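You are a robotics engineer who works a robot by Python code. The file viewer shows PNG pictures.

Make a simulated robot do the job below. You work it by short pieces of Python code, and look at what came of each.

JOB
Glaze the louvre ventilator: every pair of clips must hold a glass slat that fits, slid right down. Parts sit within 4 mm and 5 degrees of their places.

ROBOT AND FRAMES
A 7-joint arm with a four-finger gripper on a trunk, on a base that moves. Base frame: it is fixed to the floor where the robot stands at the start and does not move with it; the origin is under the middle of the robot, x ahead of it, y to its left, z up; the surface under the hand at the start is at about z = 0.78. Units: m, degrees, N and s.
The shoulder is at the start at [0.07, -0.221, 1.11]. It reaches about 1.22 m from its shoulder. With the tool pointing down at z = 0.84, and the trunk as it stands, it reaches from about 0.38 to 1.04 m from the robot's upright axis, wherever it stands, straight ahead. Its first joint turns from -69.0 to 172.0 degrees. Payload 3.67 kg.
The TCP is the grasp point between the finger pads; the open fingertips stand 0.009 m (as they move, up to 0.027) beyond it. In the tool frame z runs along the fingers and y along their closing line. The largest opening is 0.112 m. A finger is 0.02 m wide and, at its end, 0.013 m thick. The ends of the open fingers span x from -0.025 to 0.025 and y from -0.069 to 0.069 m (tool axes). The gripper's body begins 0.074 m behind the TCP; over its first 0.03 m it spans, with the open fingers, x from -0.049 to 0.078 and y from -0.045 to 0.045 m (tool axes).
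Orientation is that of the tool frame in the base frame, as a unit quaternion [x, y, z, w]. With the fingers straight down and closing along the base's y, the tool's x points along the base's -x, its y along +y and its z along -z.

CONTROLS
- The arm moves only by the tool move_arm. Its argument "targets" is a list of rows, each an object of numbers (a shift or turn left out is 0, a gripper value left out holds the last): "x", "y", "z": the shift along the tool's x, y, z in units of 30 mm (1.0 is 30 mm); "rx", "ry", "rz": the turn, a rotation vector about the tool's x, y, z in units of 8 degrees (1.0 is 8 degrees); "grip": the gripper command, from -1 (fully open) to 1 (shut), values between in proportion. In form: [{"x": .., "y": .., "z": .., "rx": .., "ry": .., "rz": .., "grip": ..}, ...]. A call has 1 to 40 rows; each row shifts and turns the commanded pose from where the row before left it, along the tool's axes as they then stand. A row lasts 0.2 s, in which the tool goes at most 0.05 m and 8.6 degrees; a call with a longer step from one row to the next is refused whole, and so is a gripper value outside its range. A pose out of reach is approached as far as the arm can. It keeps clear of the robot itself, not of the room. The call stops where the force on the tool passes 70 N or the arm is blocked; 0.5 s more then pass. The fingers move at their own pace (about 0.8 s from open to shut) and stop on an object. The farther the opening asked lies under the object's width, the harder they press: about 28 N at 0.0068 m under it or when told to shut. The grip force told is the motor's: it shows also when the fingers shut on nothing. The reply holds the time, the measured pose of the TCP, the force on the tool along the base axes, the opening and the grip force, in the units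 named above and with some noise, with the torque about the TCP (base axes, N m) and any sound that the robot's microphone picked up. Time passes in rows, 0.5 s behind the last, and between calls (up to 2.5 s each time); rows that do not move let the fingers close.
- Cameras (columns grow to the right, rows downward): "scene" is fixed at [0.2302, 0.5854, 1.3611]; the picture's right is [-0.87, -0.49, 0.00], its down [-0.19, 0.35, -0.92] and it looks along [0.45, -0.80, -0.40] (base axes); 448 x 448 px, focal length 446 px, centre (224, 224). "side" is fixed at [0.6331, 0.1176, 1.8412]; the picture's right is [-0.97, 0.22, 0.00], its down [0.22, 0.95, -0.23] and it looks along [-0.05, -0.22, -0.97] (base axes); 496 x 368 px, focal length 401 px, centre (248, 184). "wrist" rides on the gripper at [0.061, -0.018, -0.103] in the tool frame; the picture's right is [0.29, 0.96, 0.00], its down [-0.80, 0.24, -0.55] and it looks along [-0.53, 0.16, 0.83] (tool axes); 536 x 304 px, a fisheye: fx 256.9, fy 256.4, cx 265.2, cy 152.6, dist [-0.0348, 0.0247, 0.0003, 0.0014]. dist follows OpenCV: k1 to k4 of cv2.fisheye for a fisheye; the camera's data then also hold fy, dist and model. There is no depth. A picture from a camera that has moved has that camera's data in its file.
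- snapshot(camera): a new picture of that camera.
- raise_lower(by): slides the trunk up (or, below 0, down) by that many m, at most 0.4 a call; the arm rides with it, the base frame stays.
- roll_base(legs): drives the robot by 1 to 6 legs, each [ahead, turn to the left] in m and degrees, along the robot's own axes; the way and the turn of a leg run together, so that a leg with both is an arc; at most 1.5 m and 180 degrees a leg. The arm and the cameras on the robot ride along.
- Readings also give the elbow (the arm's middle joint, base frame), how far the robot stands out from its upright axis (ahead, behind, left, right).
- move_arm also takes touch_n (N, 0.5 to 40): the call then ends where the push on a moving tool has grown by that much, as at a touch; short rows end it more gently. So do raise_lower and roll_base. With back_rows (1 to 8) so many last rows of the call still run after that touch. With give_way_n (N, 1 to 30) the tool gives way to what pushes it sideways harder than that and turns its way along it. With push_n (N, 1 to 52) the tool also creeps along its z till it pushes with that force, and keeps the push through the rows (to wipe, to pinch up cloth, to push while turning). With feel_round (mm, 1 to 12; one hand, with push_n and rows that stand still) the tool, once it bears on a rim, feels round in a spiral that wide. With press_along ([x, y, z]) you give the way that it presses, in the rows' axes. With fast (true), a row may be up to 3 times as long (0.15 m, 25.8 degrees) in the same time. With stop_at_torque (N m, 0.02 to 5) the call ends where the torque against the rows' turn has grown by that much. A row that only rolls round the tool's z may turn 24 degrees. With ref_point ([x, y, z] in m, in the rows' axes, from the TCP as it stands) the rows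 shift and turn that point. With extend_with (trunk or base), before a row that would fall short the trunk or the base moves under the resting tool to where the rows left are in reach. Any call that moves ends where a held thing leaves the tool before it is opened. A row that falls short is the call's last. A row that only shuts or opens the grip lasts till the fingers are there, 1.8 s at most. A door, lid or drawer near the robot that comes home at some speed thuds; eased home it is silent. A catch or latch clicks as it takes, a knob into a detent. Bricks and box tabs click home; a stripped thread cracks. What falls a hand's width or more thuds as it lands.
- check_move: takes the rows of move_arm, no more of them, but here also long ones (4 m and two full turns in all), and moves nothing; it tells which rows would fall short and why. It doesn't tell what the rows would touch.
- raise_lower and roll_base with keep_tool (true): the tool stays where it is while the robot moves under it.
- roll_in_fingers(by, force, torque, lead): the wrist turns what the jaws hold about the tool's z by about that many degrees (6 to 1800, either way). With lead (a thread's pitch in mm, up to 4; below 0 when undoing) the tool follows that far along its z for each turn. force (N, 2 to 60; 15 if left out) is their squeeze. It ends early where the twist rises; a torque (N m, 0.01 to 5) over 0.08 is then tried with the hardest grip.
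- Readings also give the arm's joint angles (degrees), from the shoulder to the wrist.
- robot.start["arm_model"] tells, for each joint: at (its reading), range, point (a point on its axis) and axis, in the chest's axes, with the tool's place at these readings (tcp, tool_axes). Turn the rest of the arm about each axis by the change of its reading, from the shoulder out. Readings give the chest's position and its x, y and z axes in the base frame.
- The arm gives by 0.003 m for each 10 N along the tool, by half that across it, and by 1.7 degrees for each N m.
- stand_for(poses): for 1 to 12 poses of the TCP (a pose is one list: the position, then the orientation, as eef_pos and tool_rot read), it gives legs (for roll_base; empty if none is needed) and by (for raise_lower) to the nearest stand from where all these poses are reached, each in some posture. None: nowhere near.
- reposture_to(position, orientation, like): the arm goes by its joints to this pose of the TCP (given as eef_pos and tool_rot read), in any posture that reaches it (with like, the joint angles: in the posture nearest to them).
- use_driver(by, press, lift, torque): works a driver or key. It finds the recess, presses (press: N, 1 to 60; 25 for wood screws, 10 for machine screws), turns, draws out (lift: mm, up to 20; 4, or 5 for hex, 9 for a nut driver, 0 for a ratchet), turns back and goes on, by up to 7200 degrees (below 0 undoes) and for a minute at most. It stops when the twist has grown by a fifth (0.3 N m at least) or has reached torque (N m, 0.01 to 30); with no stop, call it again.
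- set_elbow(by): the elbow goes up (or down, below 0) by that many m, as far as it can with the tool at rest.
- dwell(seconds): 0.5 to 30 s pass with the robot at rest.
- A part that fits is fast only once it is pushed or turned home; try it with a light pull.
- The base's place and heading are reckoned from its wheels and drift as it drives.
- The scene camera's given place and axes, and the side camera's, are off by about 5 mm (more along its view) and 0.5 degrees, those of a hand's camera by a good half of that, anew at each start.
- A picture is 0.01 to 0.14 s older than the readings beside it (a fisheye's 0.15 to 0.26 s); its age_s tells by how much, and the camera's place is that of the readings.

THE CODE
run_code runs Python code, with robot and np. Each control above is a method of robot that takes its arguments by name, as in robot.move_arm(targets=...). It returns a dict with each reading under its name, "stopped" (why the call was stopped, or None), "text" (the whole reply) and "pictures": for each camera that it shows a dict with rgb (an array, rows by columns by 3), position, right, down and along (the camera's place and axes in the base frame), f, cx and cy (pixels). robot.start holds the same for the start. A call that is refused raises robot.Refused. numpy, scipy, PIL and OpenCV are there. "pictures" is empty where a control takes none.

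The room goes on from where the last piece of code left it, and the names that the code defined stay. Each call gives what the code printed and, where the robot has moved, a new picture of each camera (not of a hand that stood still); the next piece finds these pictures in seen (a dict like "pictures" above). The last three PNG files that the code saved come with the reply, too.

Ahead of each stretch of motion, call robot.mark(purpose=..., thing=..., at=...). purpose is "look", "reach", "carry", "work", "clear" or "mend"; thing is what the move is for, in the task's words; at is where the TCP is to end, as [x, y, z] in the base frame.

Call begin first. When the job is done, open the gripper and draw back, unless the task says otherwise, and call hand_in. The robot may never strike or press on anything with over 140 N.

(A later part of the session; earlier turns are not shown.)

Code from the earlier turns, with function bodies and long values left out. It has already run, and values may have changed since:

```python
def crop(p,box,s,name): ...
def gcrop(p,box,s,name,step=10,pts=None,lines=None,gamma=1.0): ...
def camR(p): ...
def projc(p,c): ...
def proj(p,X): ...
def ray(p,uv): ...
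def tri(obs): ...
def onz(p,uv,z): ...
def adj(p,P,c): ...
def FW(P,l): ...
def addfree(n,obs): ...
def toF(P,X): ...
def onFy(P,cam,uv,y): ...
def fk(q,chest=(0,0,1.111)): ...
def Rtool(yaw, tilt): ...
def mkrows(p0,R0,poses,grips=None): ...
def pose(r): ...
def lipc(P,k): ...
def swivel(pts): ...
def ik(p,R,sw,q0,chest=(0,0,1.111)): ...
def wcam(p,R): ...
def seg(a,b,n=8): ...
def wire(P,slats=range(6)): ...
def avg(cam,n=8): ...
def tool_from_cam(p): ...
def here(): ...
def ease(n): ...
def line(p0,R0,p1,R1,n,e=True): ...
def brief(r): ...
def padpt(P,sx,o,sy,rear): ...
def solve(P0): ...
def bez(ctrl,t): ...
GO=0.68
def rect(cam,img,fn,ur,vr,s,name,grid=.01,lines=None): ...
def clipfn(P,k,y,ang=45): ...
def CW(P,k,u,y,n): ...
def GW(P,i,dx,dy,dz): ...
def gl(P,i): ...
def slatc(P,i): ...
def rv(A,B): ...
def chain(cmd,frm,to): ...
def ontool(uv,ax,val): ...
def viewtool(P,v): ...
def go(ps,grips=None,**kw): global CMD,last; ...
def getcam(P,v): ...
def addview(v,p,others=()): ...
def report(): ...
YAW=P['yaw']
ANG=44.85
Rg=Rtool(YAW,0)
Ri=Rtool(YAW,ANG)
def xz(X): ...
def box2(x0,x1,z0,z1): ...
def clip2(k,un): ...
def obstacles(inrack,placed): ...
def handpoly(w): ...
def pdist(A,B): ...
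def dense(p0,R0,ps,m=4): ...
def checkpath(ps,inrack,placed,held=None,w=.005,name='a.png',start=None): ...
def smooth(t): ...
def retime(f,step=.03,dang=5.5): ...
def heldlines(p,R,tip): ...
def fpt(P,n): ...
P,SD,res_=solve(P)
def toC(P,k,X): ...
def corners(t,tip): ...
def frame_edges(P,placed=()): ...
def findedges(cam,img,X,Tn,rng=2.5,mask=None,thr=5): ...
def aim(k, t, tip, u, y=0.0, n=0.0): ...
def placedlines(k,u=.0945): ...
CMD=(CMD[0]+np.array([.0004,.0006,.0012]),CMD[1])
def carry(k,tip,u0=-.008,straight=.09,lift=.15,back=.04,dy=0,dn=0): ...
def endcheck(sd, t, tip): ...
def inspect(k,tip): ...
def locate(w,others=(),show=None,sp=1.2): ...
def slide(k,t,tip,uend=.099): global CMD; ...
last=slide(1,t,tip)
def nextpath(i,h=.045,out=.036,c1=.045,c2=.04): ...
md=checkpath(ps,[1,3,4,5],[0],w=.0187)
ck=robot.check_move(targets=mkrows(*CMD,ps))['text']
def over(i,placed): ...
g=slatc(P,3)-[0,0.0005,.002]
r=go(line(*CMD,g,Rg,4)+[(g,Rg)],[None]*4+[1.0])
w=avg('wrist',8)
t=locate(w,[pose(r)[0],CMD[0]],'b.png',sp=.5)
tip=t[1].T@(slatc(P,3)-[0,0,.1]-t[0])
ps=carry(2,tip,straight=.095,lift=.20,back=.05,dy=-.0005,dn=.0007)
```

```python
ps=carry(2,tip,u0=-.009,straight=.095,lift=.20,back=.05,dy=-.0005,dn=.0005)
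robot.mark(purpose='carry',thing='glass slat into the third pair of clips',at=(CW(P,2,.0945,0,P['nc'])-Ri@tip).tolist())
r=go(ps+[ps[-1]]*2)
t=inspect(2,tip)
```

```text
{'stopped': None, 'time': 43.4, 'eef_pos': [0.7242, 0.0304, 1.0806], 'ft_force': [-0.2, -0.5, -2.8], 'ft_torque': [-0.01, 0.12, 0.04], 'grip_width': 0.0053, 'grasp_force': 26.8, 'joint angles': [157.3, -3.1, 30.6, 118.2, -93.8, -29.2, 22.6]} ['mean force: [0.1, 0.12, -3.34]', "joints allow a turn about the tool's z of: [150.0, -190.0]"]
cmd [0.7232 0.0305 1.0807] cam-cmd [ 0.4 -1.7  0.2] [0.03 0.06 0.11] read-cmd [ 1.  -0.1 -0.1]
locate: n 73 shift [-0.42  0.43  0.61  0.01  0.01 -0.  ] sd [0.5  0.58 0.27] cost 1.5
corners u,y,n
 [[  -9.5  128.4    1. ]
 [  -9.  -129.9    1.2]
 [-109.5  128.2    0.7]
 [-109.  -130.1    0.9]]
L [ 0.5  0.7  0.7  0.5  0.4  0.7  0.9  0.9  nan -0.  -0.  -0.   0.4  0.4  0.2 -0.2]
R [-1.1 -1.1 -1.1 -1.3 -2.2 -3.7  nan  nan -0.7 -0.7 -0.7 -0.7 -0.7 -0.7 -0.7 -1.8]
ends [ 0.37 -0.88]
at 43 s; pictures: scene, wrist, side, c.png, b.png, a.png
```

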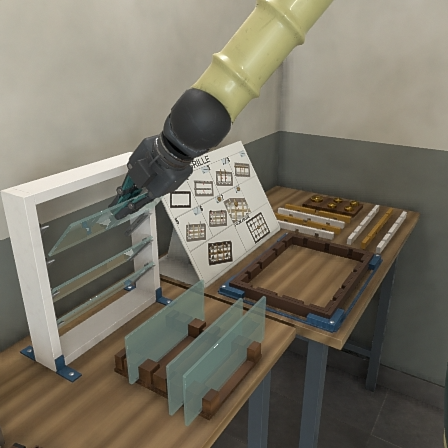

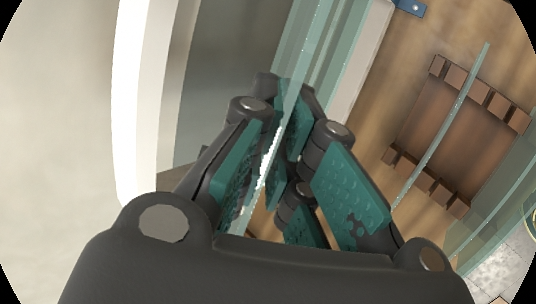

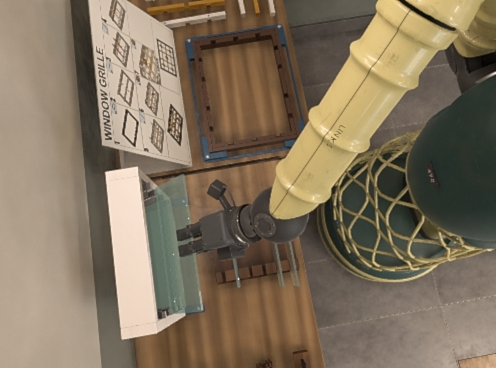

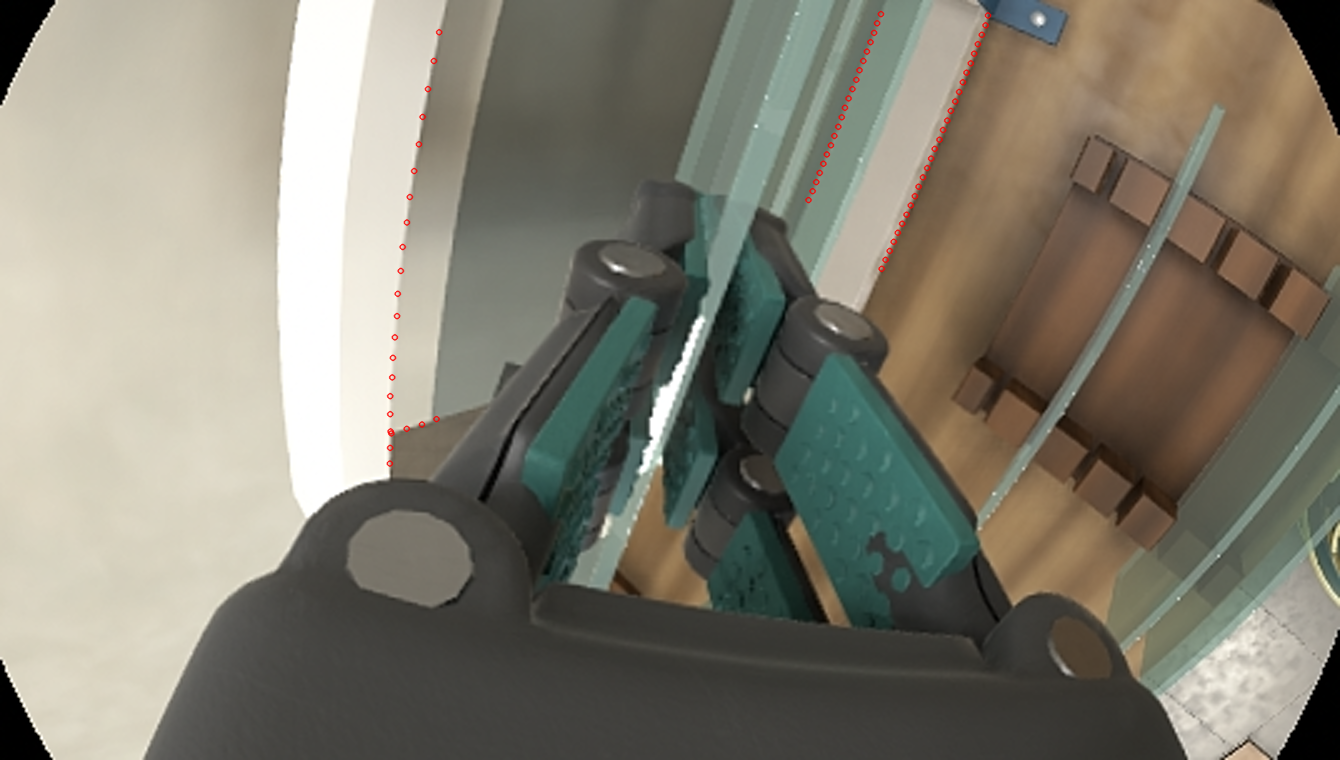

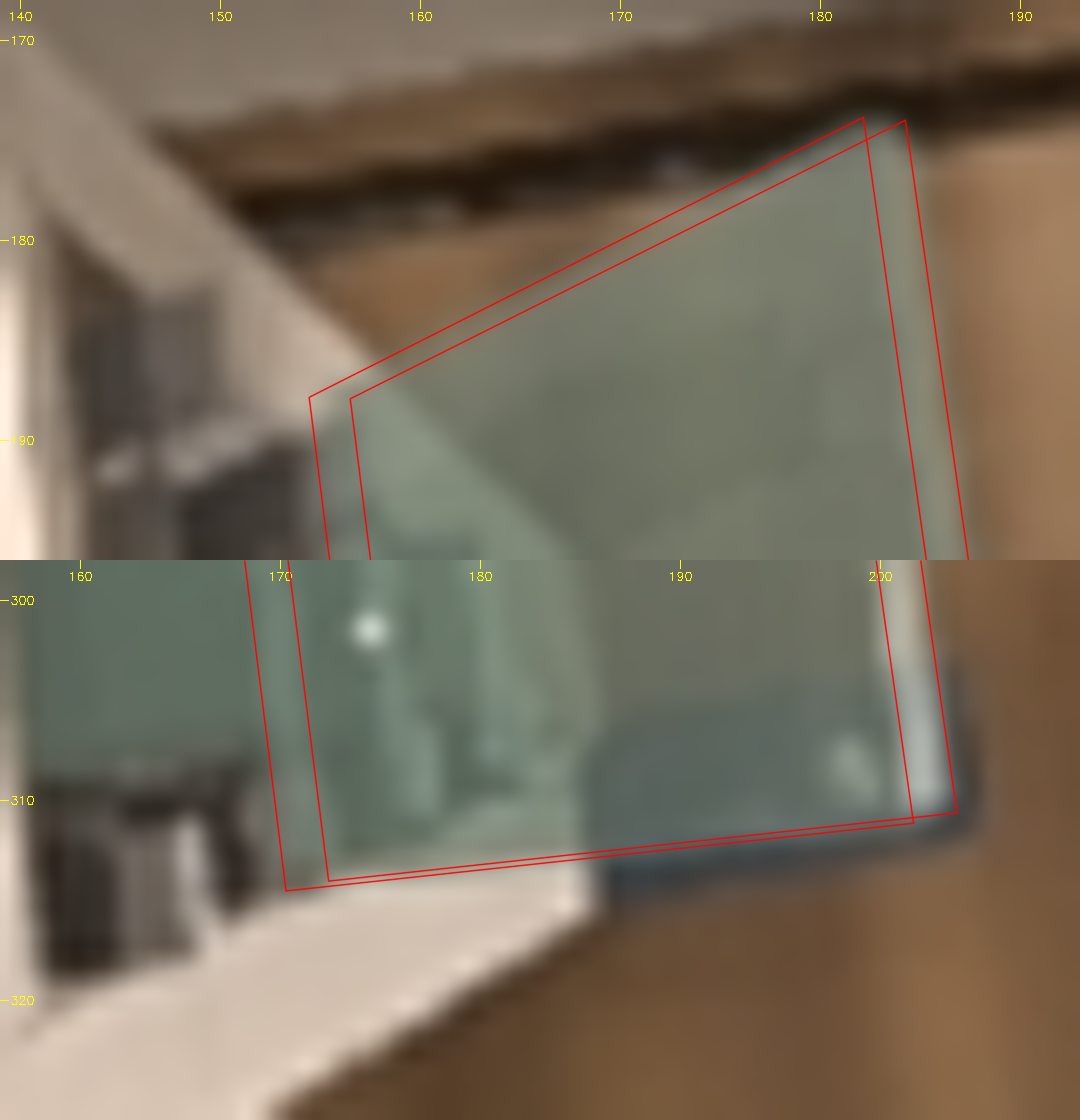

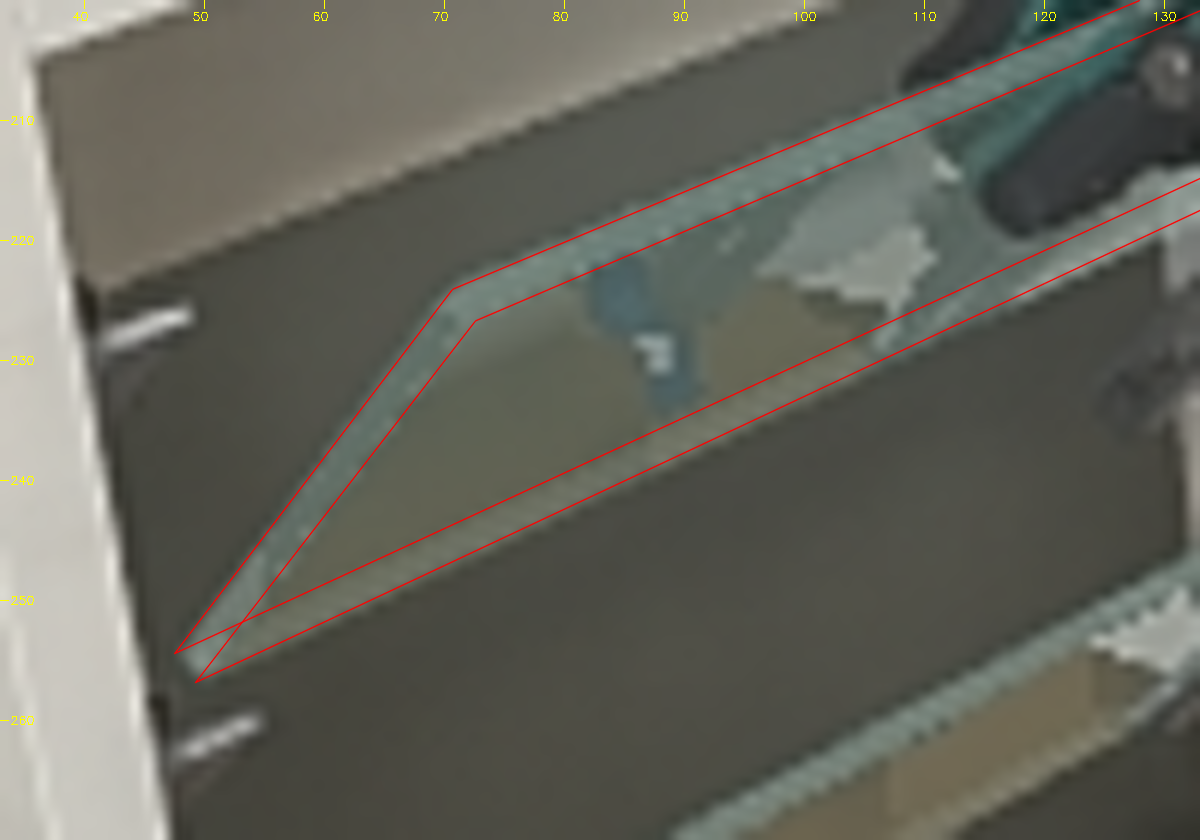

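```python
tip[0]+=.0003
md=checkpath([(aim(2,t,tip,.099),Ri)],[1,4,5],[0,1],w=.0187,name='c.png');assert min(md.values())>10
robot.mark(purpose='work',thing='glass slat, slid down the third pair of clips',at=(CW(P,2,.0945,0,P['nc'])-Ri@tip).tolist())
last=slide(2,t,tip)
gcrop(avg('scene',3),(20,140,190,300),7,'a.png');gcrop(avg('side',3),(135,170,235,330),7,'b.png')
```

```text
{'hand-head': 24.8, 'hand-placed1': 20.2} max step 108.26367482828174 0.0
{'stopped': "stopped in row 22: the force on the tool changed by as much as was asked; the commanded pose now lies on the row's line, as far along as the tool got", 'time': 48.5, 'eef_pos': [0.7965, 0.0275, 1.0066], 'ft_force': [0.6, 0.8, -2.7], 'ft_torque': [0.03, -0.04, 0.01], 'grip_width': 0.0053, 'grasp_force': 27.1, 'joint angles': [146.5, -5.6, 26.4, 111.0, -104.8, -28.0, 30.3]} ["joints allow a turn about the tool's z of: [210.0, -40.0]", "stopped in row 22: the force on the tool changed by as much as was asked; the commanded pose now lies on the row's line, as far along as the tool got"]
[[  94.9  128.6    0.1]
 [  95.3 -129.7    0.5]
 [  -5.1  128.5   -0.2]
 [  -4.7 -129.8    0.2]]
at 49 s; pictures: scene, wrist, side, c.png, a.png, b.png
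```

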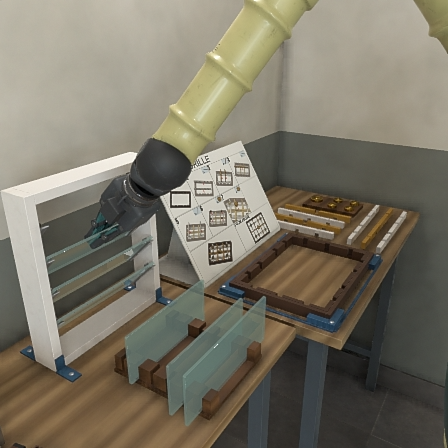

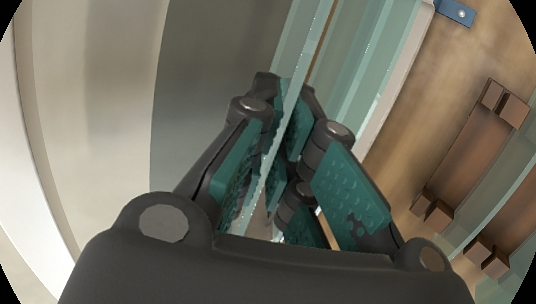

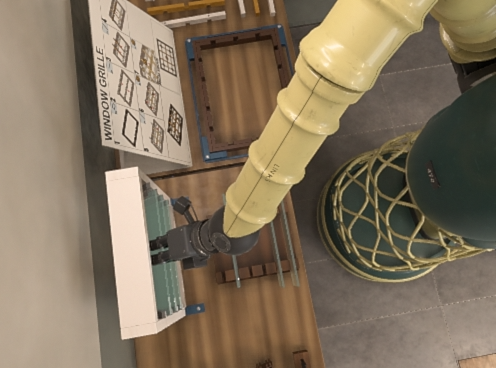

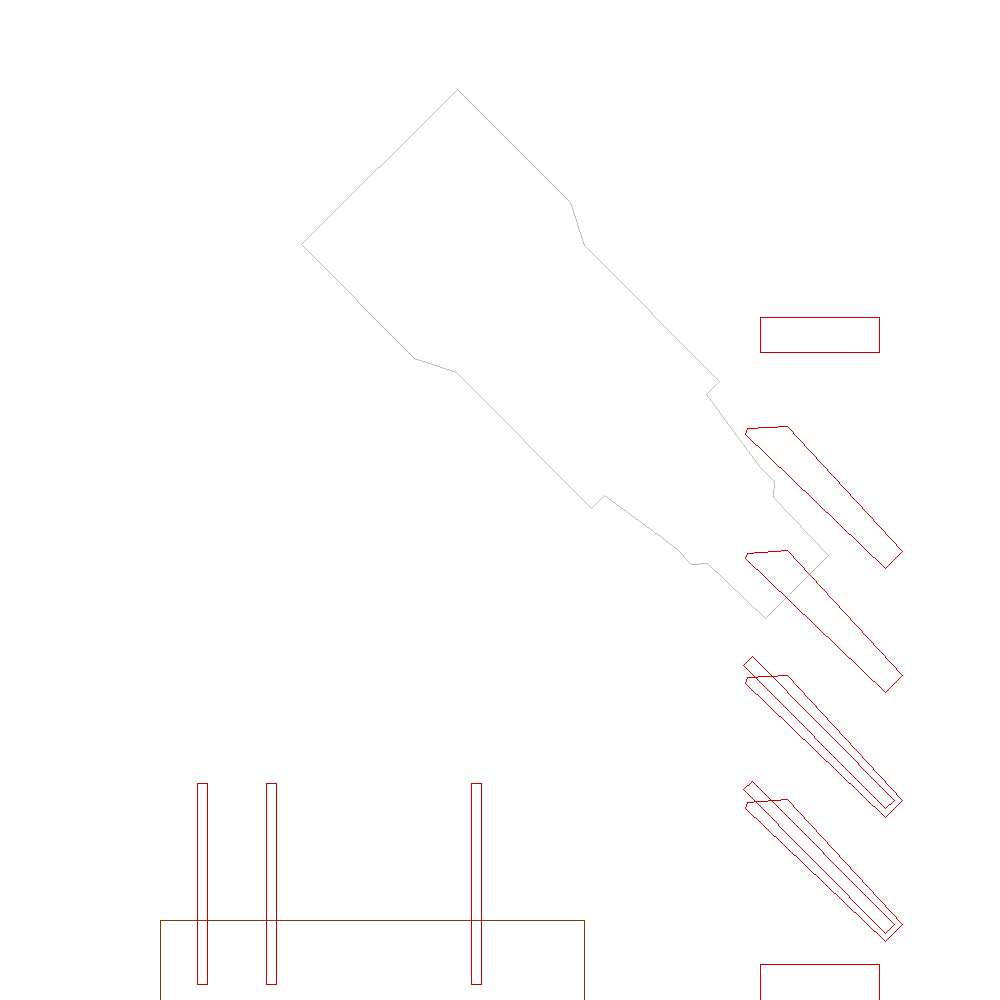

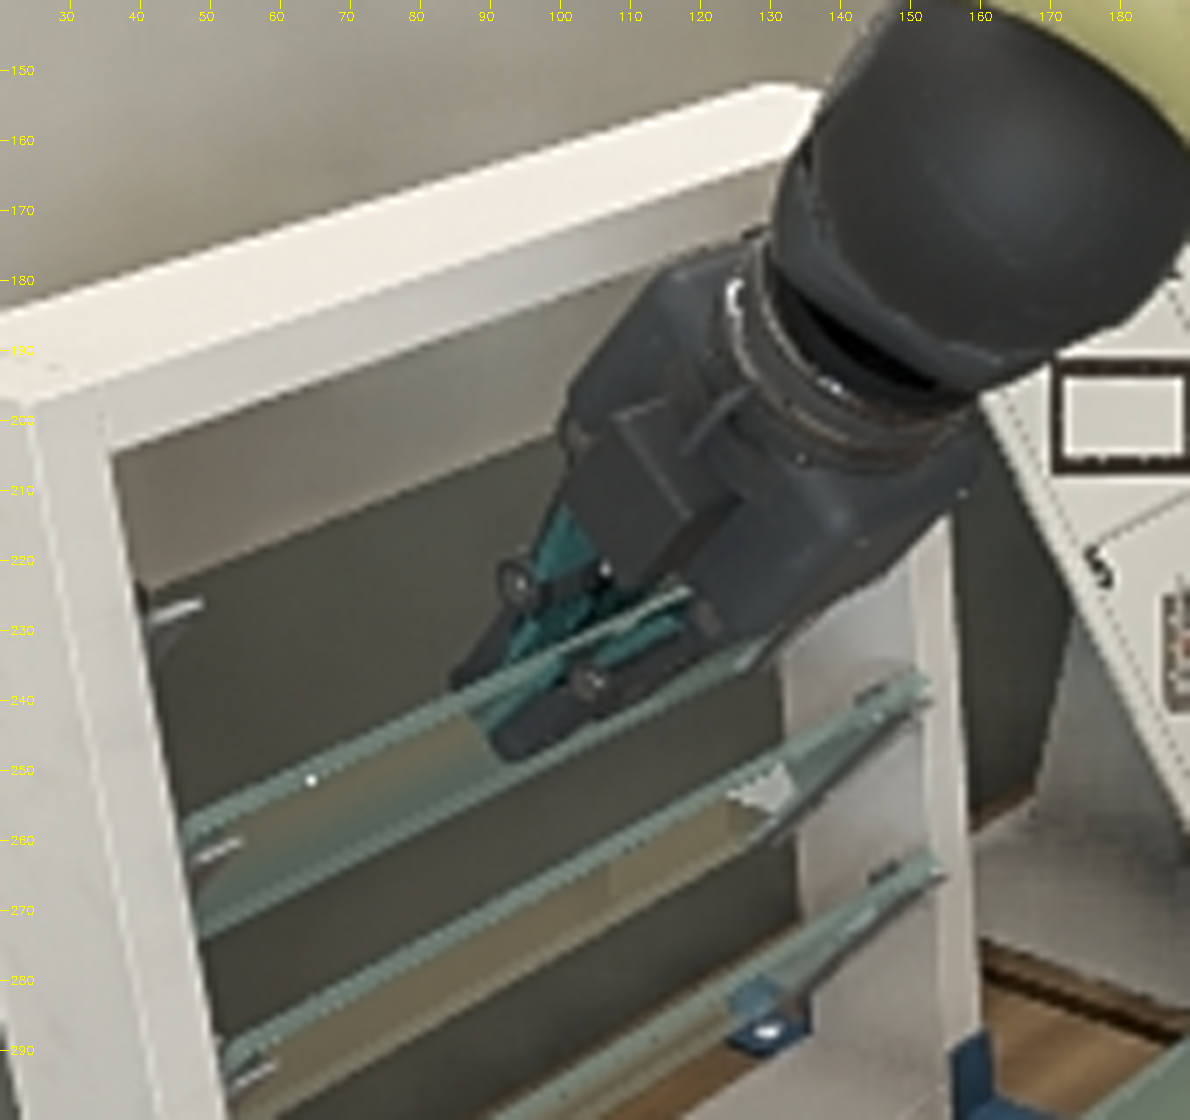

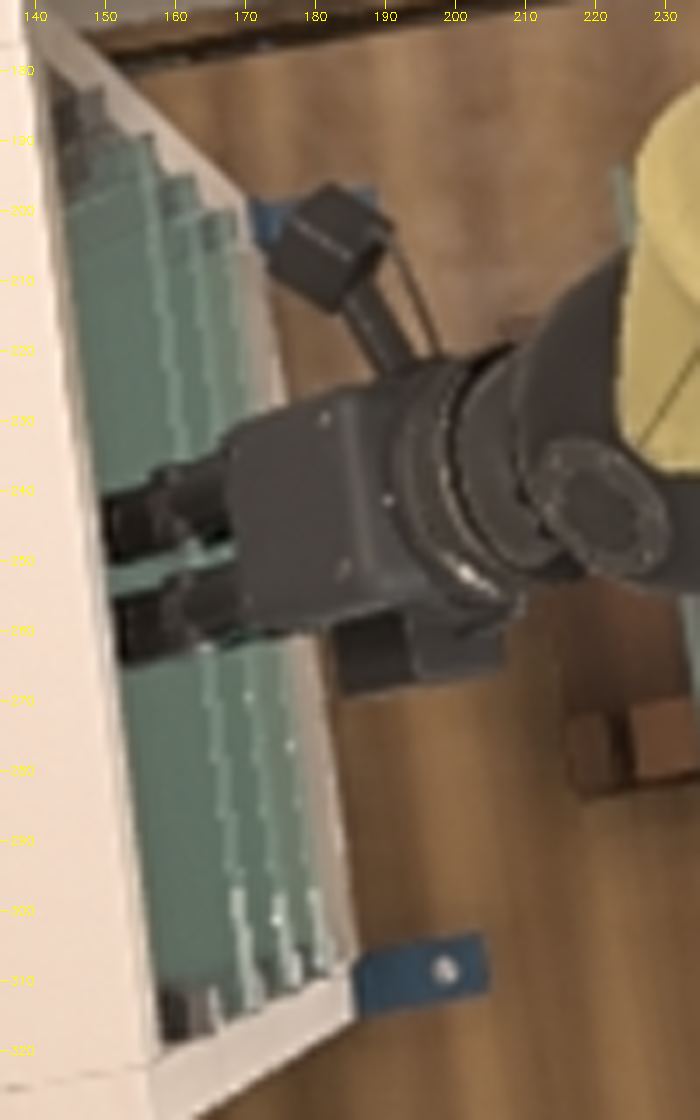

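```python
print('head corner in top clip coords',toC(P,3,FW(P,[0,0,P['H']-P['hd']])))
ps=nextpath(5,c1=.05,c2=.11)
md=checkpath(ps,[1,4,5],[0,1],w=.0187)
assert min(md.values())>10
ck=robot.check_move(targets=mkrows(*CMD,ps))['text'];print(ck);assert 'every row' in ck
robot.mark(purpose='clear',thing='glass slat in the third pair of clips',at=(CMD[0]-Ri[:,2]*.036).tolist())
r=go([CMD],[GO])
robot.mark(purpose='reach',thing='fourth long glass slat',at=(slatc(P,5)+[0,0,.007]).tolist())
r=go(ps+[ps[-1]])
w,t=over(5,[0,1,2])
```

```text
head corner in top clip coords [-0.0237  0.      0.0249]
{'hand-slat4': 21.2, 'hand-slat5': 19.0, 'hand-head': 26.3, 'hand-placed1': 23.5} max step 26.990782342162202 5.205112830437716
every row is in reach
{'stopped': None, 'time': 49.1, 'eef_pos': [0.7968, 0.027, 1.0065], 'ft_force': [0.7, 0.2, 0.2], 'ft_torque': [-0.02, -0.02, -0.04], 'grip_width': 0.0181, 'grasp_force': 0.1, 'joint angles': [146.4, -5.5, 26.4, 111.0, -104.9, -28.0, 30.3]} ['mean force: [0.0, 0.09, -0.62]', "joints allow a turn about the tool's z of: [210.0, -40.0]"]
cmd [0.7956 0.0273 1.006 ] cam-cmd [-0.  -1.5  0. ] [ 0.01 -0.01  0.1 ] read-cmd [ 1.2 -0.3  0.5]
{'stopped': None, 'time': 52.9, 'eef_pos': [0.5209, 0.0394, 0.9322], 'ft_force': [0.2, -1.0, 0.6], 'ft_torque': [0.03, 0.01, 0.01], 'grip_width': 0.0181, 'grasp_force': 0.0, 'joint angles': [140.6, 10.0, 44.2, 125.7, -52.7, -42.6, -9.6]} ["joints allow a turn about the tool's z of: [150.0, -180.0]"]
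cmd [0.52   0.0386 0.9311] cam-cmd [-0.7  0.8  1.2] [-0.02  0.13  0.11] read-cmd [0.9 0.8 1.1]
locate: n 80 shift [-0.13  1.17  1.51  0.02 -0.1   0.06] sd [0.52 0.46 0.51] cost 15.2
slat top in tool [ 0.0017 -0.0002  0.0473] vis-cmd [-0.0909  1.7063  2.2708]
at 53 s; pictures: scene, wrist, side, a.png, b.png, c.png
```

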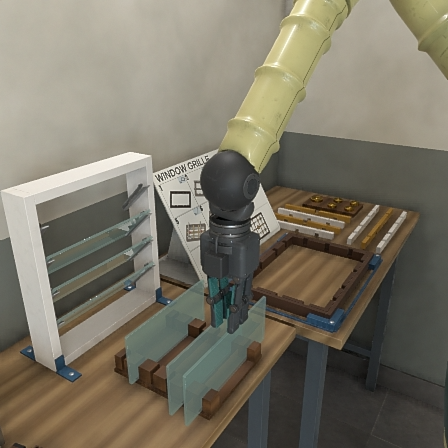

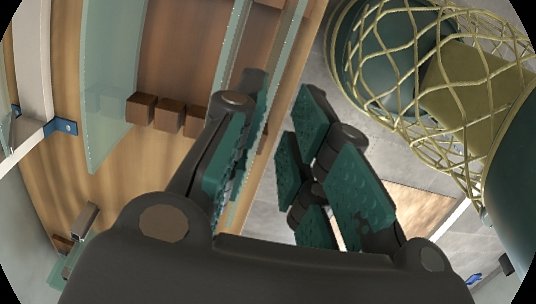

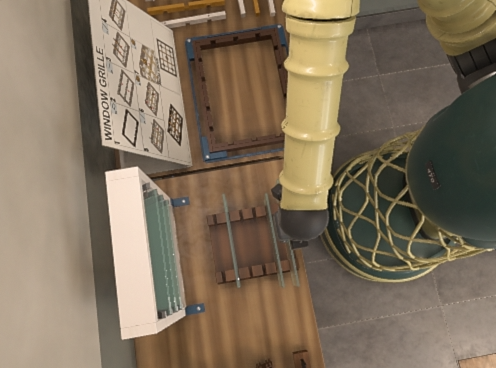

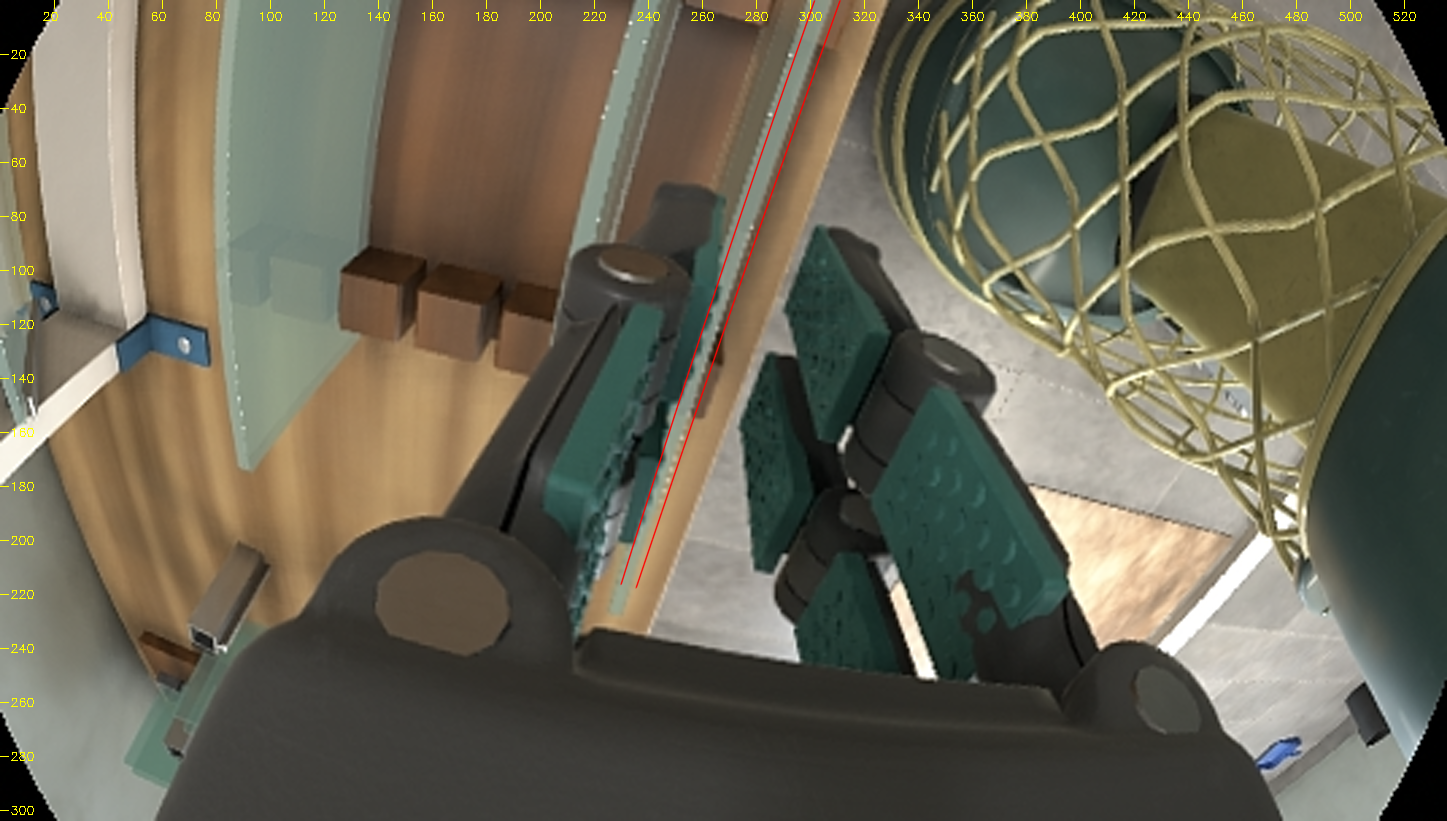

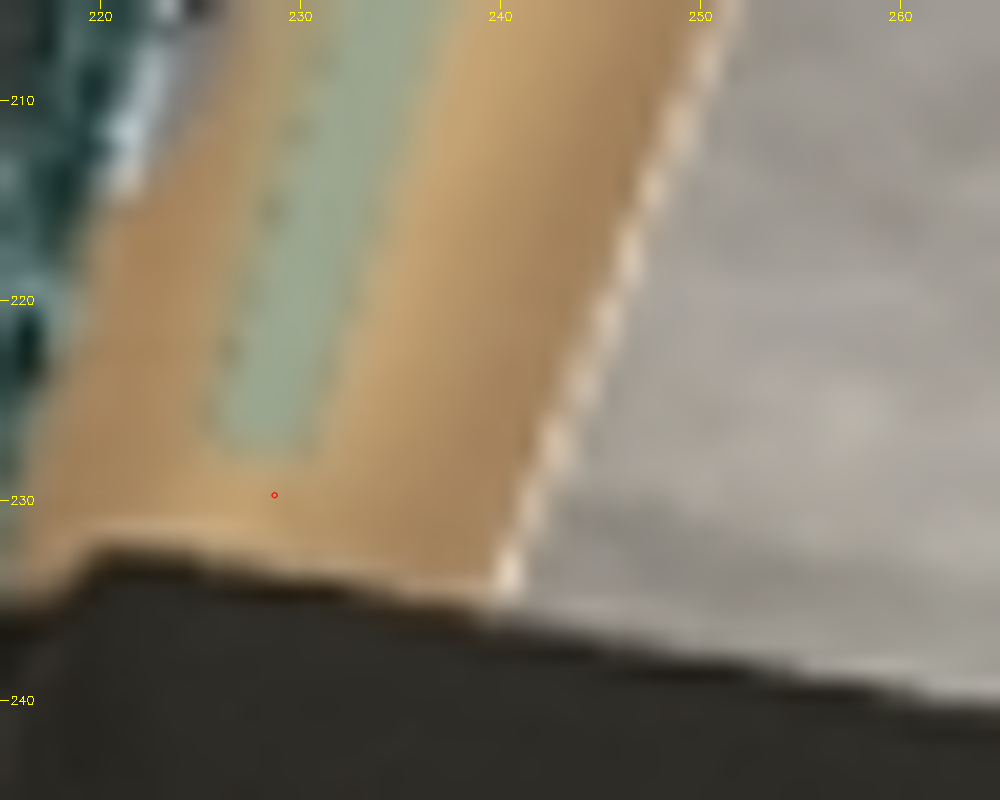

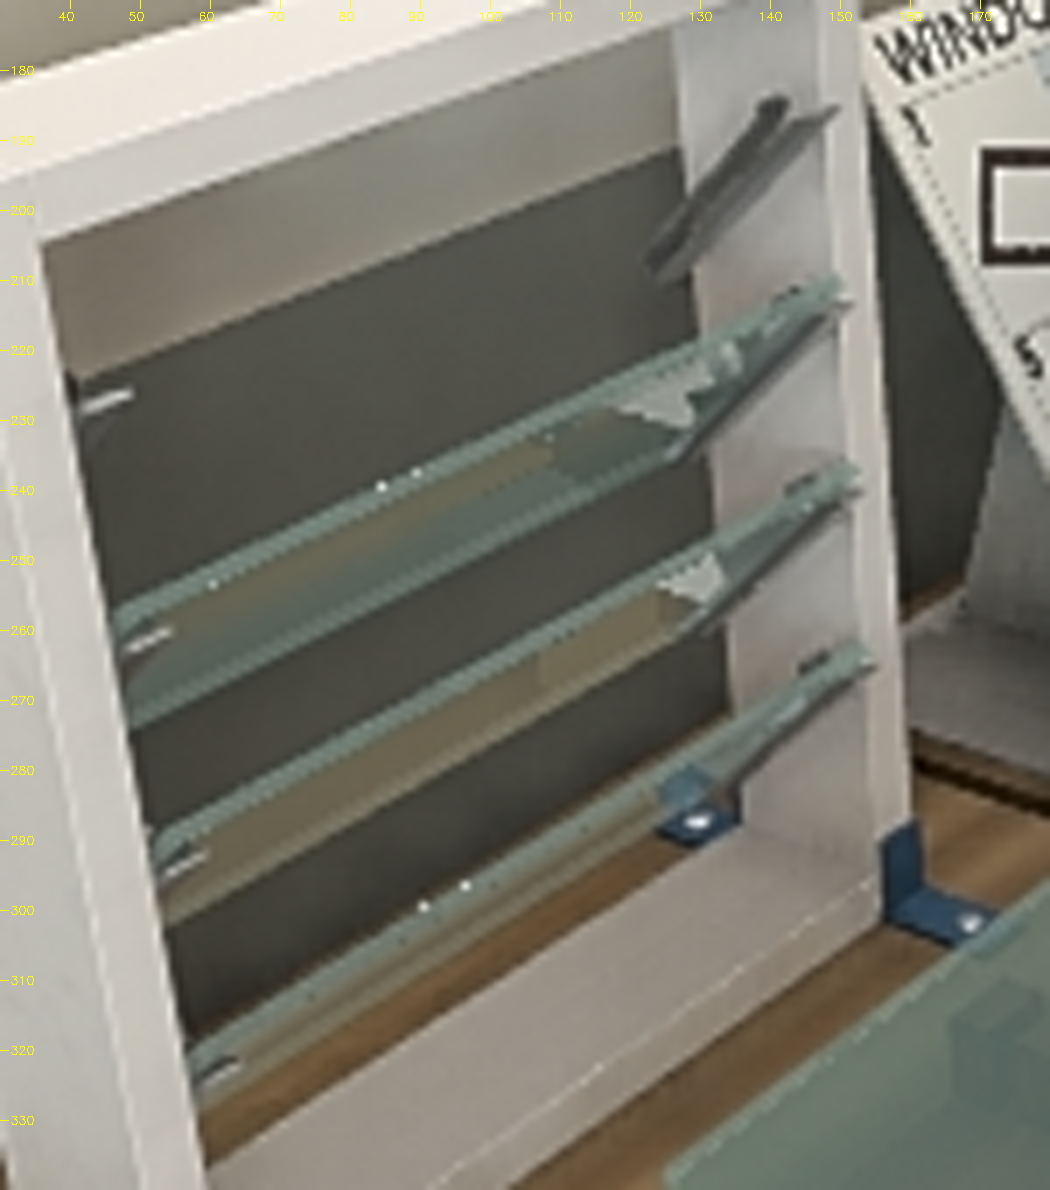

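```python
CMD=(CMD[0]+np.array([0,.0006,.0006]),CMD[1])
g=slatc(P,5)+[0.0003,-0.001,.007]
r=go(line(*CMD,g,Rg,4)+[(g,Rg)],[None]*4+[1.0])
w=avg('wrist',8);t=locate(w,[pose(r)[0],CMD[0]],'b.png',sp=.5);tip=t[1].T@(slatc(P,5)-[0,0,.1]-t[0]);print('tip',tip,'top',t[1].T@(slatc(P,5)-t[0]))
tip[1]=.0006;tip[0]+=.001
ps=carry(3,tip,u0=-.009,straight=.105,lift=.23,back=.055,dy=0,dn=.0003);checkpath(ps,[1,4],[0,1,2],held=.007,name='c.png');print(len(ps),robot.check_move(targets=mkrows(*CMD,ps+[(ps[-1][0]+Ri[:,2]*.105,Ri)]))['text'])
checkpath([(ps[-1][0]+Ri[:,2]*.1045,Ri)],[1,4],[0,1,2],w=.013,name='a.png',start=ps[-1]);
```

```text
{'stopped': None, 'time': 54.6, 'eef_pos': [0.5206, 0.0354, 0.8926], 'ft_force': [-0.6, -0.5, 0.6], 'ft_torque': [0.18, 0.0, -0.04], 'grip_width': 0.0053, 'grasp_force': 26.7, 'joint angles': [138.7, 7.2, 41.1, 126.3, -55.7, -37.7, -7.5]} ["joints allow a turn about the tool's z of: [140.0, -180.0]"]
cmd [0.5203 0.0376 0.8931] cam-cmd [-0.7 -2.7  0. ] [0.01 0.02 0.14] read-cmd [ 0.3 -2.2 -0.5]
locate: n 36 shift [-0.57  0.17 -0.54  0.    0.07  0.03] sd [0.41 0.38 0.4 ] cost 2.6
tip [-0.0025 -0.0004  0.1063] top [-0.0025 -0.0003  0.0063]
{'hand-slat4': 15.4, 'glass-slat4': 28.8, 'glass-head': 21.6, 'glass-clip3': 8.5} max step 28.848858065737577 5.296072346223734
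20 every row is in reach
{'hand-head': 2.6} max step 104.50000000000003 0.0
at 55 s; pictures: scene, wrist, side, b.png, c.png, a.png
```

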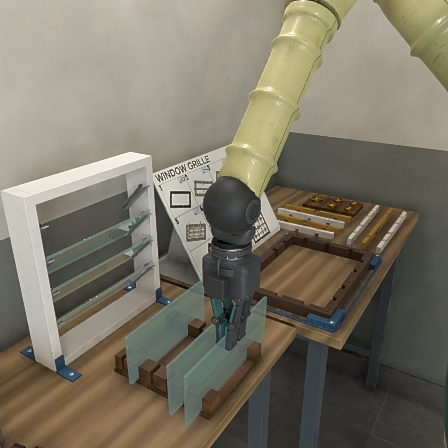

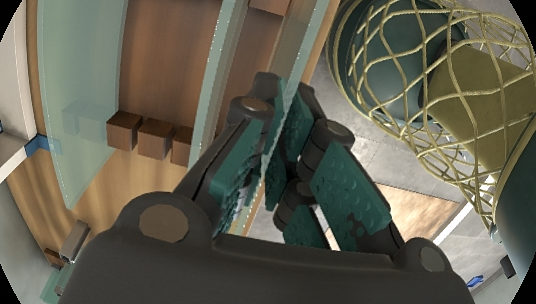

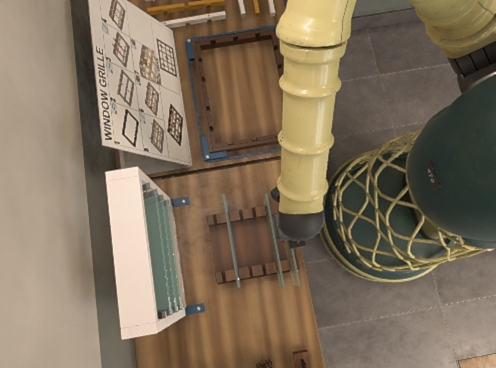

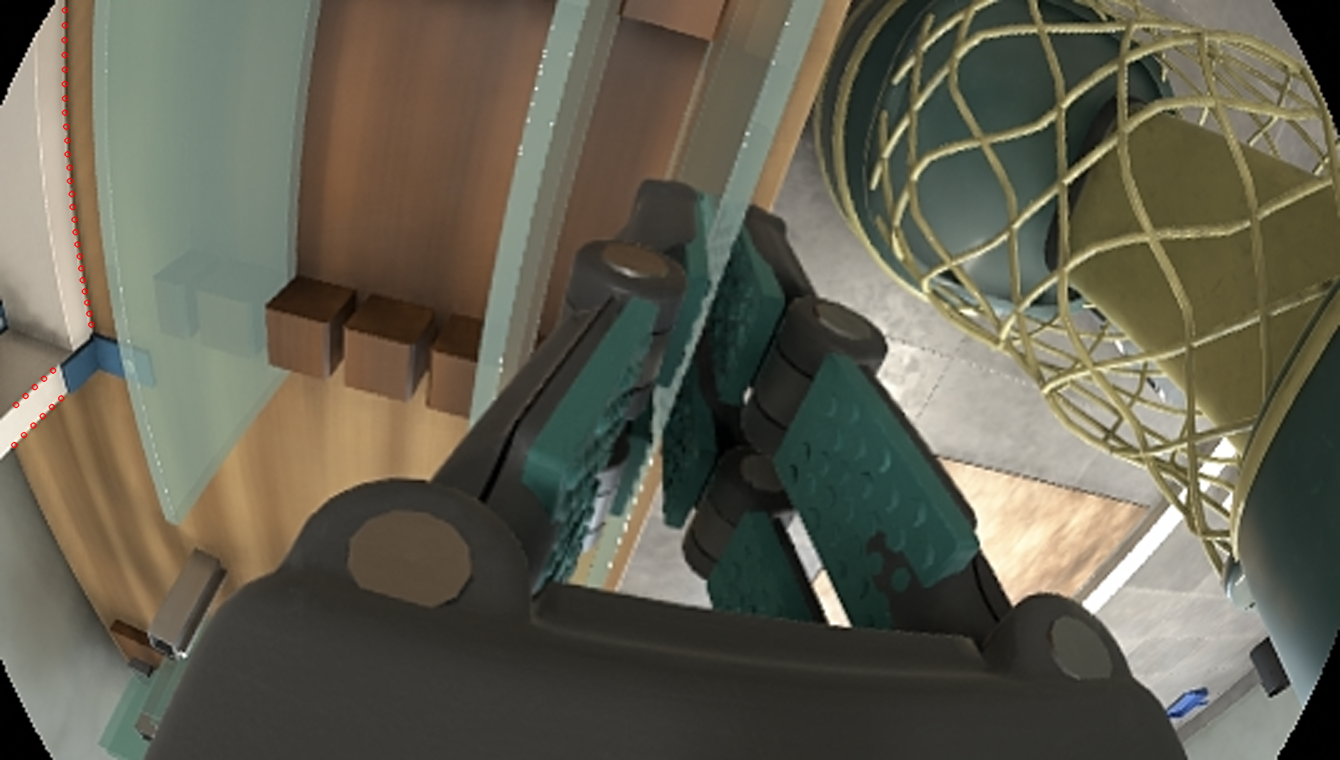

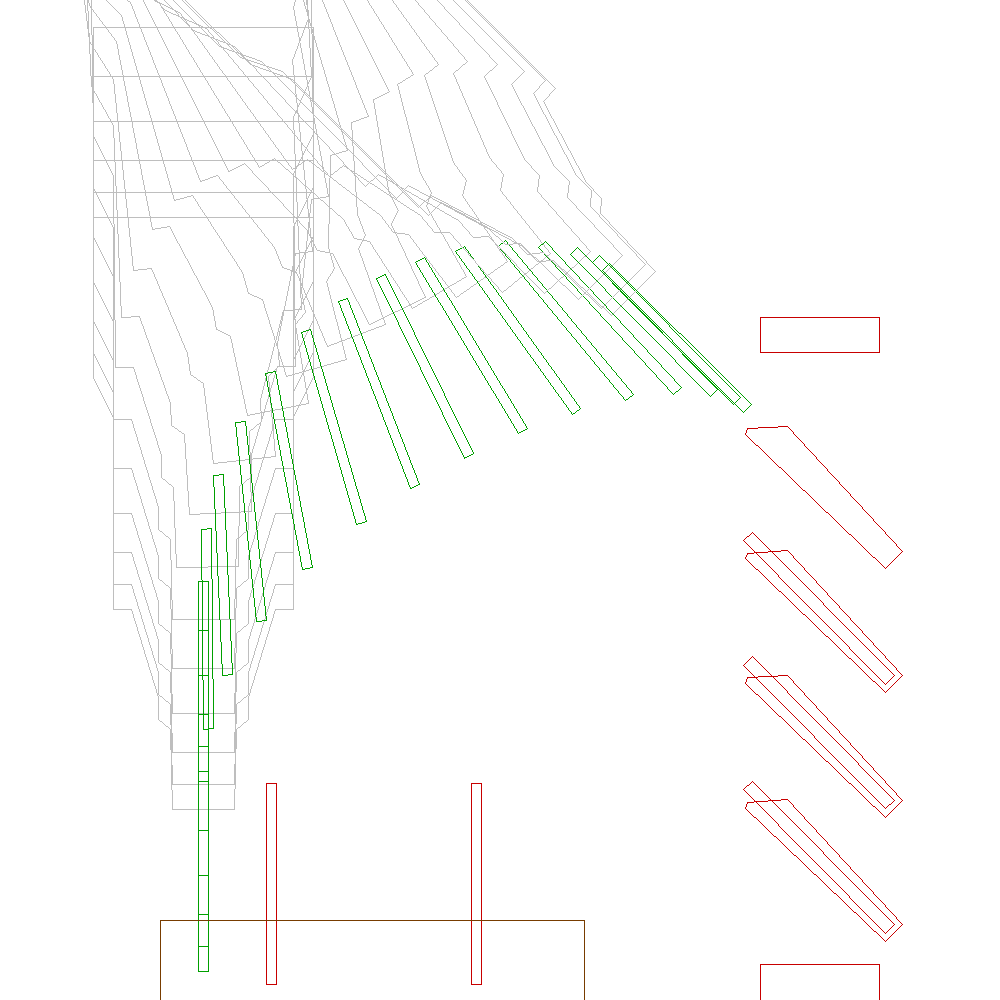

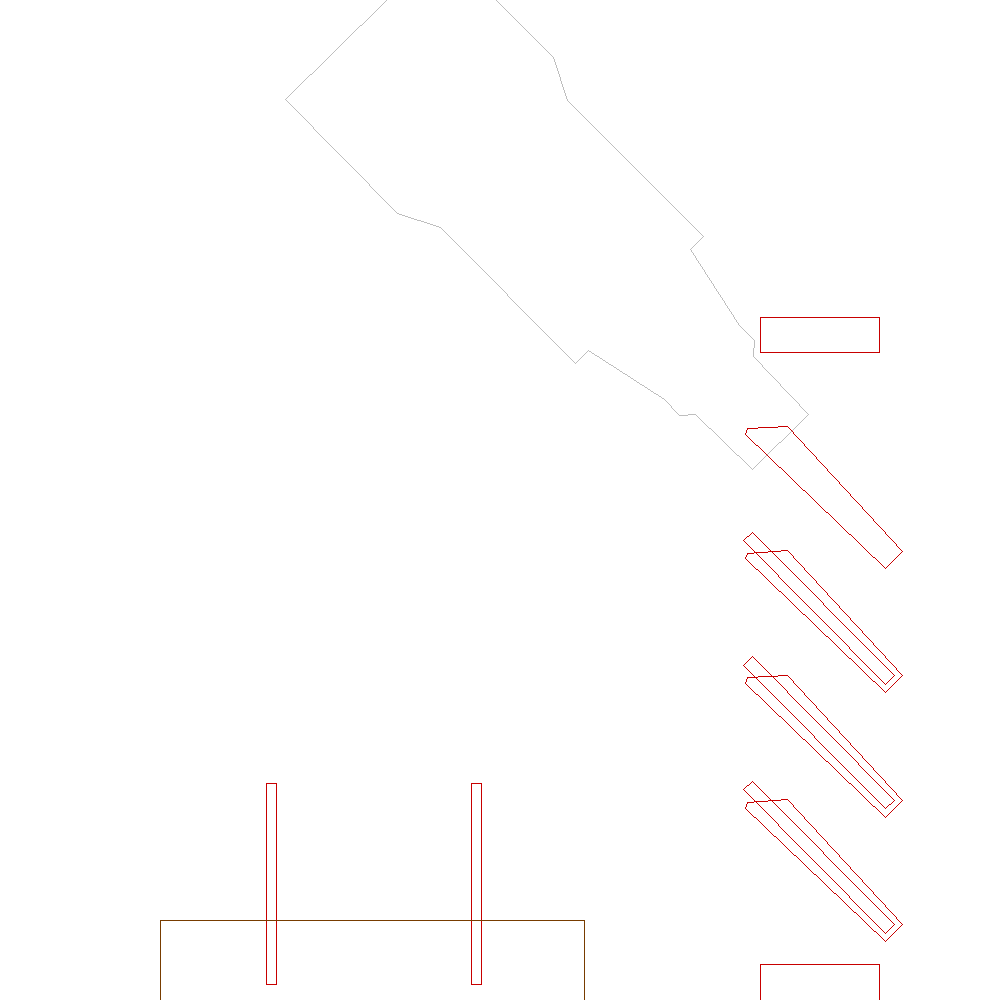

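```python
robot.mark(purpose='carry',thing='glass slat into the top pair of clips',at=(CW(P,3,.0945,0,P['nc'])-Ri@tip).tolist())
r=go(ps+[ps[-1]]*2)
t=inspect(3,tip)
w=avg('wrist',8)
gcrop(w,(250,0,360,90),10,'c.png',lines=[proj(adj(wcam(*t),P,'wr'),l) for l in heldlines(*t,tip)])
```

```text
{'stopped': None, 'time': 59.1, 'eef_pos': [0.7163, 0.0278, 1.1482], 'ft_force': [0.8, -0.1, -3.1], 'ft_torque': [0.04, 0.15, 0.0], 'grip_width': 0.0053, 'grasp_force': 27.0, 'joint angles': [155.5, 8.9, 40.7, 116.7, -88.4, -42.9, 10.0]} ['mean force: [0.32, 0.05, -3.2]', "joints allow a turn about the tool's z of: [160.0, -180.0]"]
cmd [0.7166 0.0295 1.1496] cam-cmd [-1.1 -1.6 -0.6] [ 0.29  0.35 -0.11] read-cmd [-0.3 -1.7 -1.4]
locate: n 64 shift [-0.28  0.02 -0.76  0.    0.01 -0.  ] sd [0.63 1.2  0.57] cost 3.5
corners u,y,n
 [[  -8.6  127.7   -1.7]
 [  -8.1 -130.6   -2.9]
 [-108.6  127.5   -1.4]
 [-108.1 -130.8   -2.6]]
L [1.6 1.6 1.5 1.1 1.1 1.5 2.3 nan 1.2 1.  1.  1.  1.4 1.2 1.  0.7]
R [-0.8 -0.8 -0.8 -1.4  0.2 -1.7 -2.9 -4.  -0.4 -0.4 -0.6  0.2  0.4  0.2 -0.2 -0.4]
ends [ 1.17 -0.54]
at 59 s; pictures: scene, wrist, side, b.png, a.png, c.png
```

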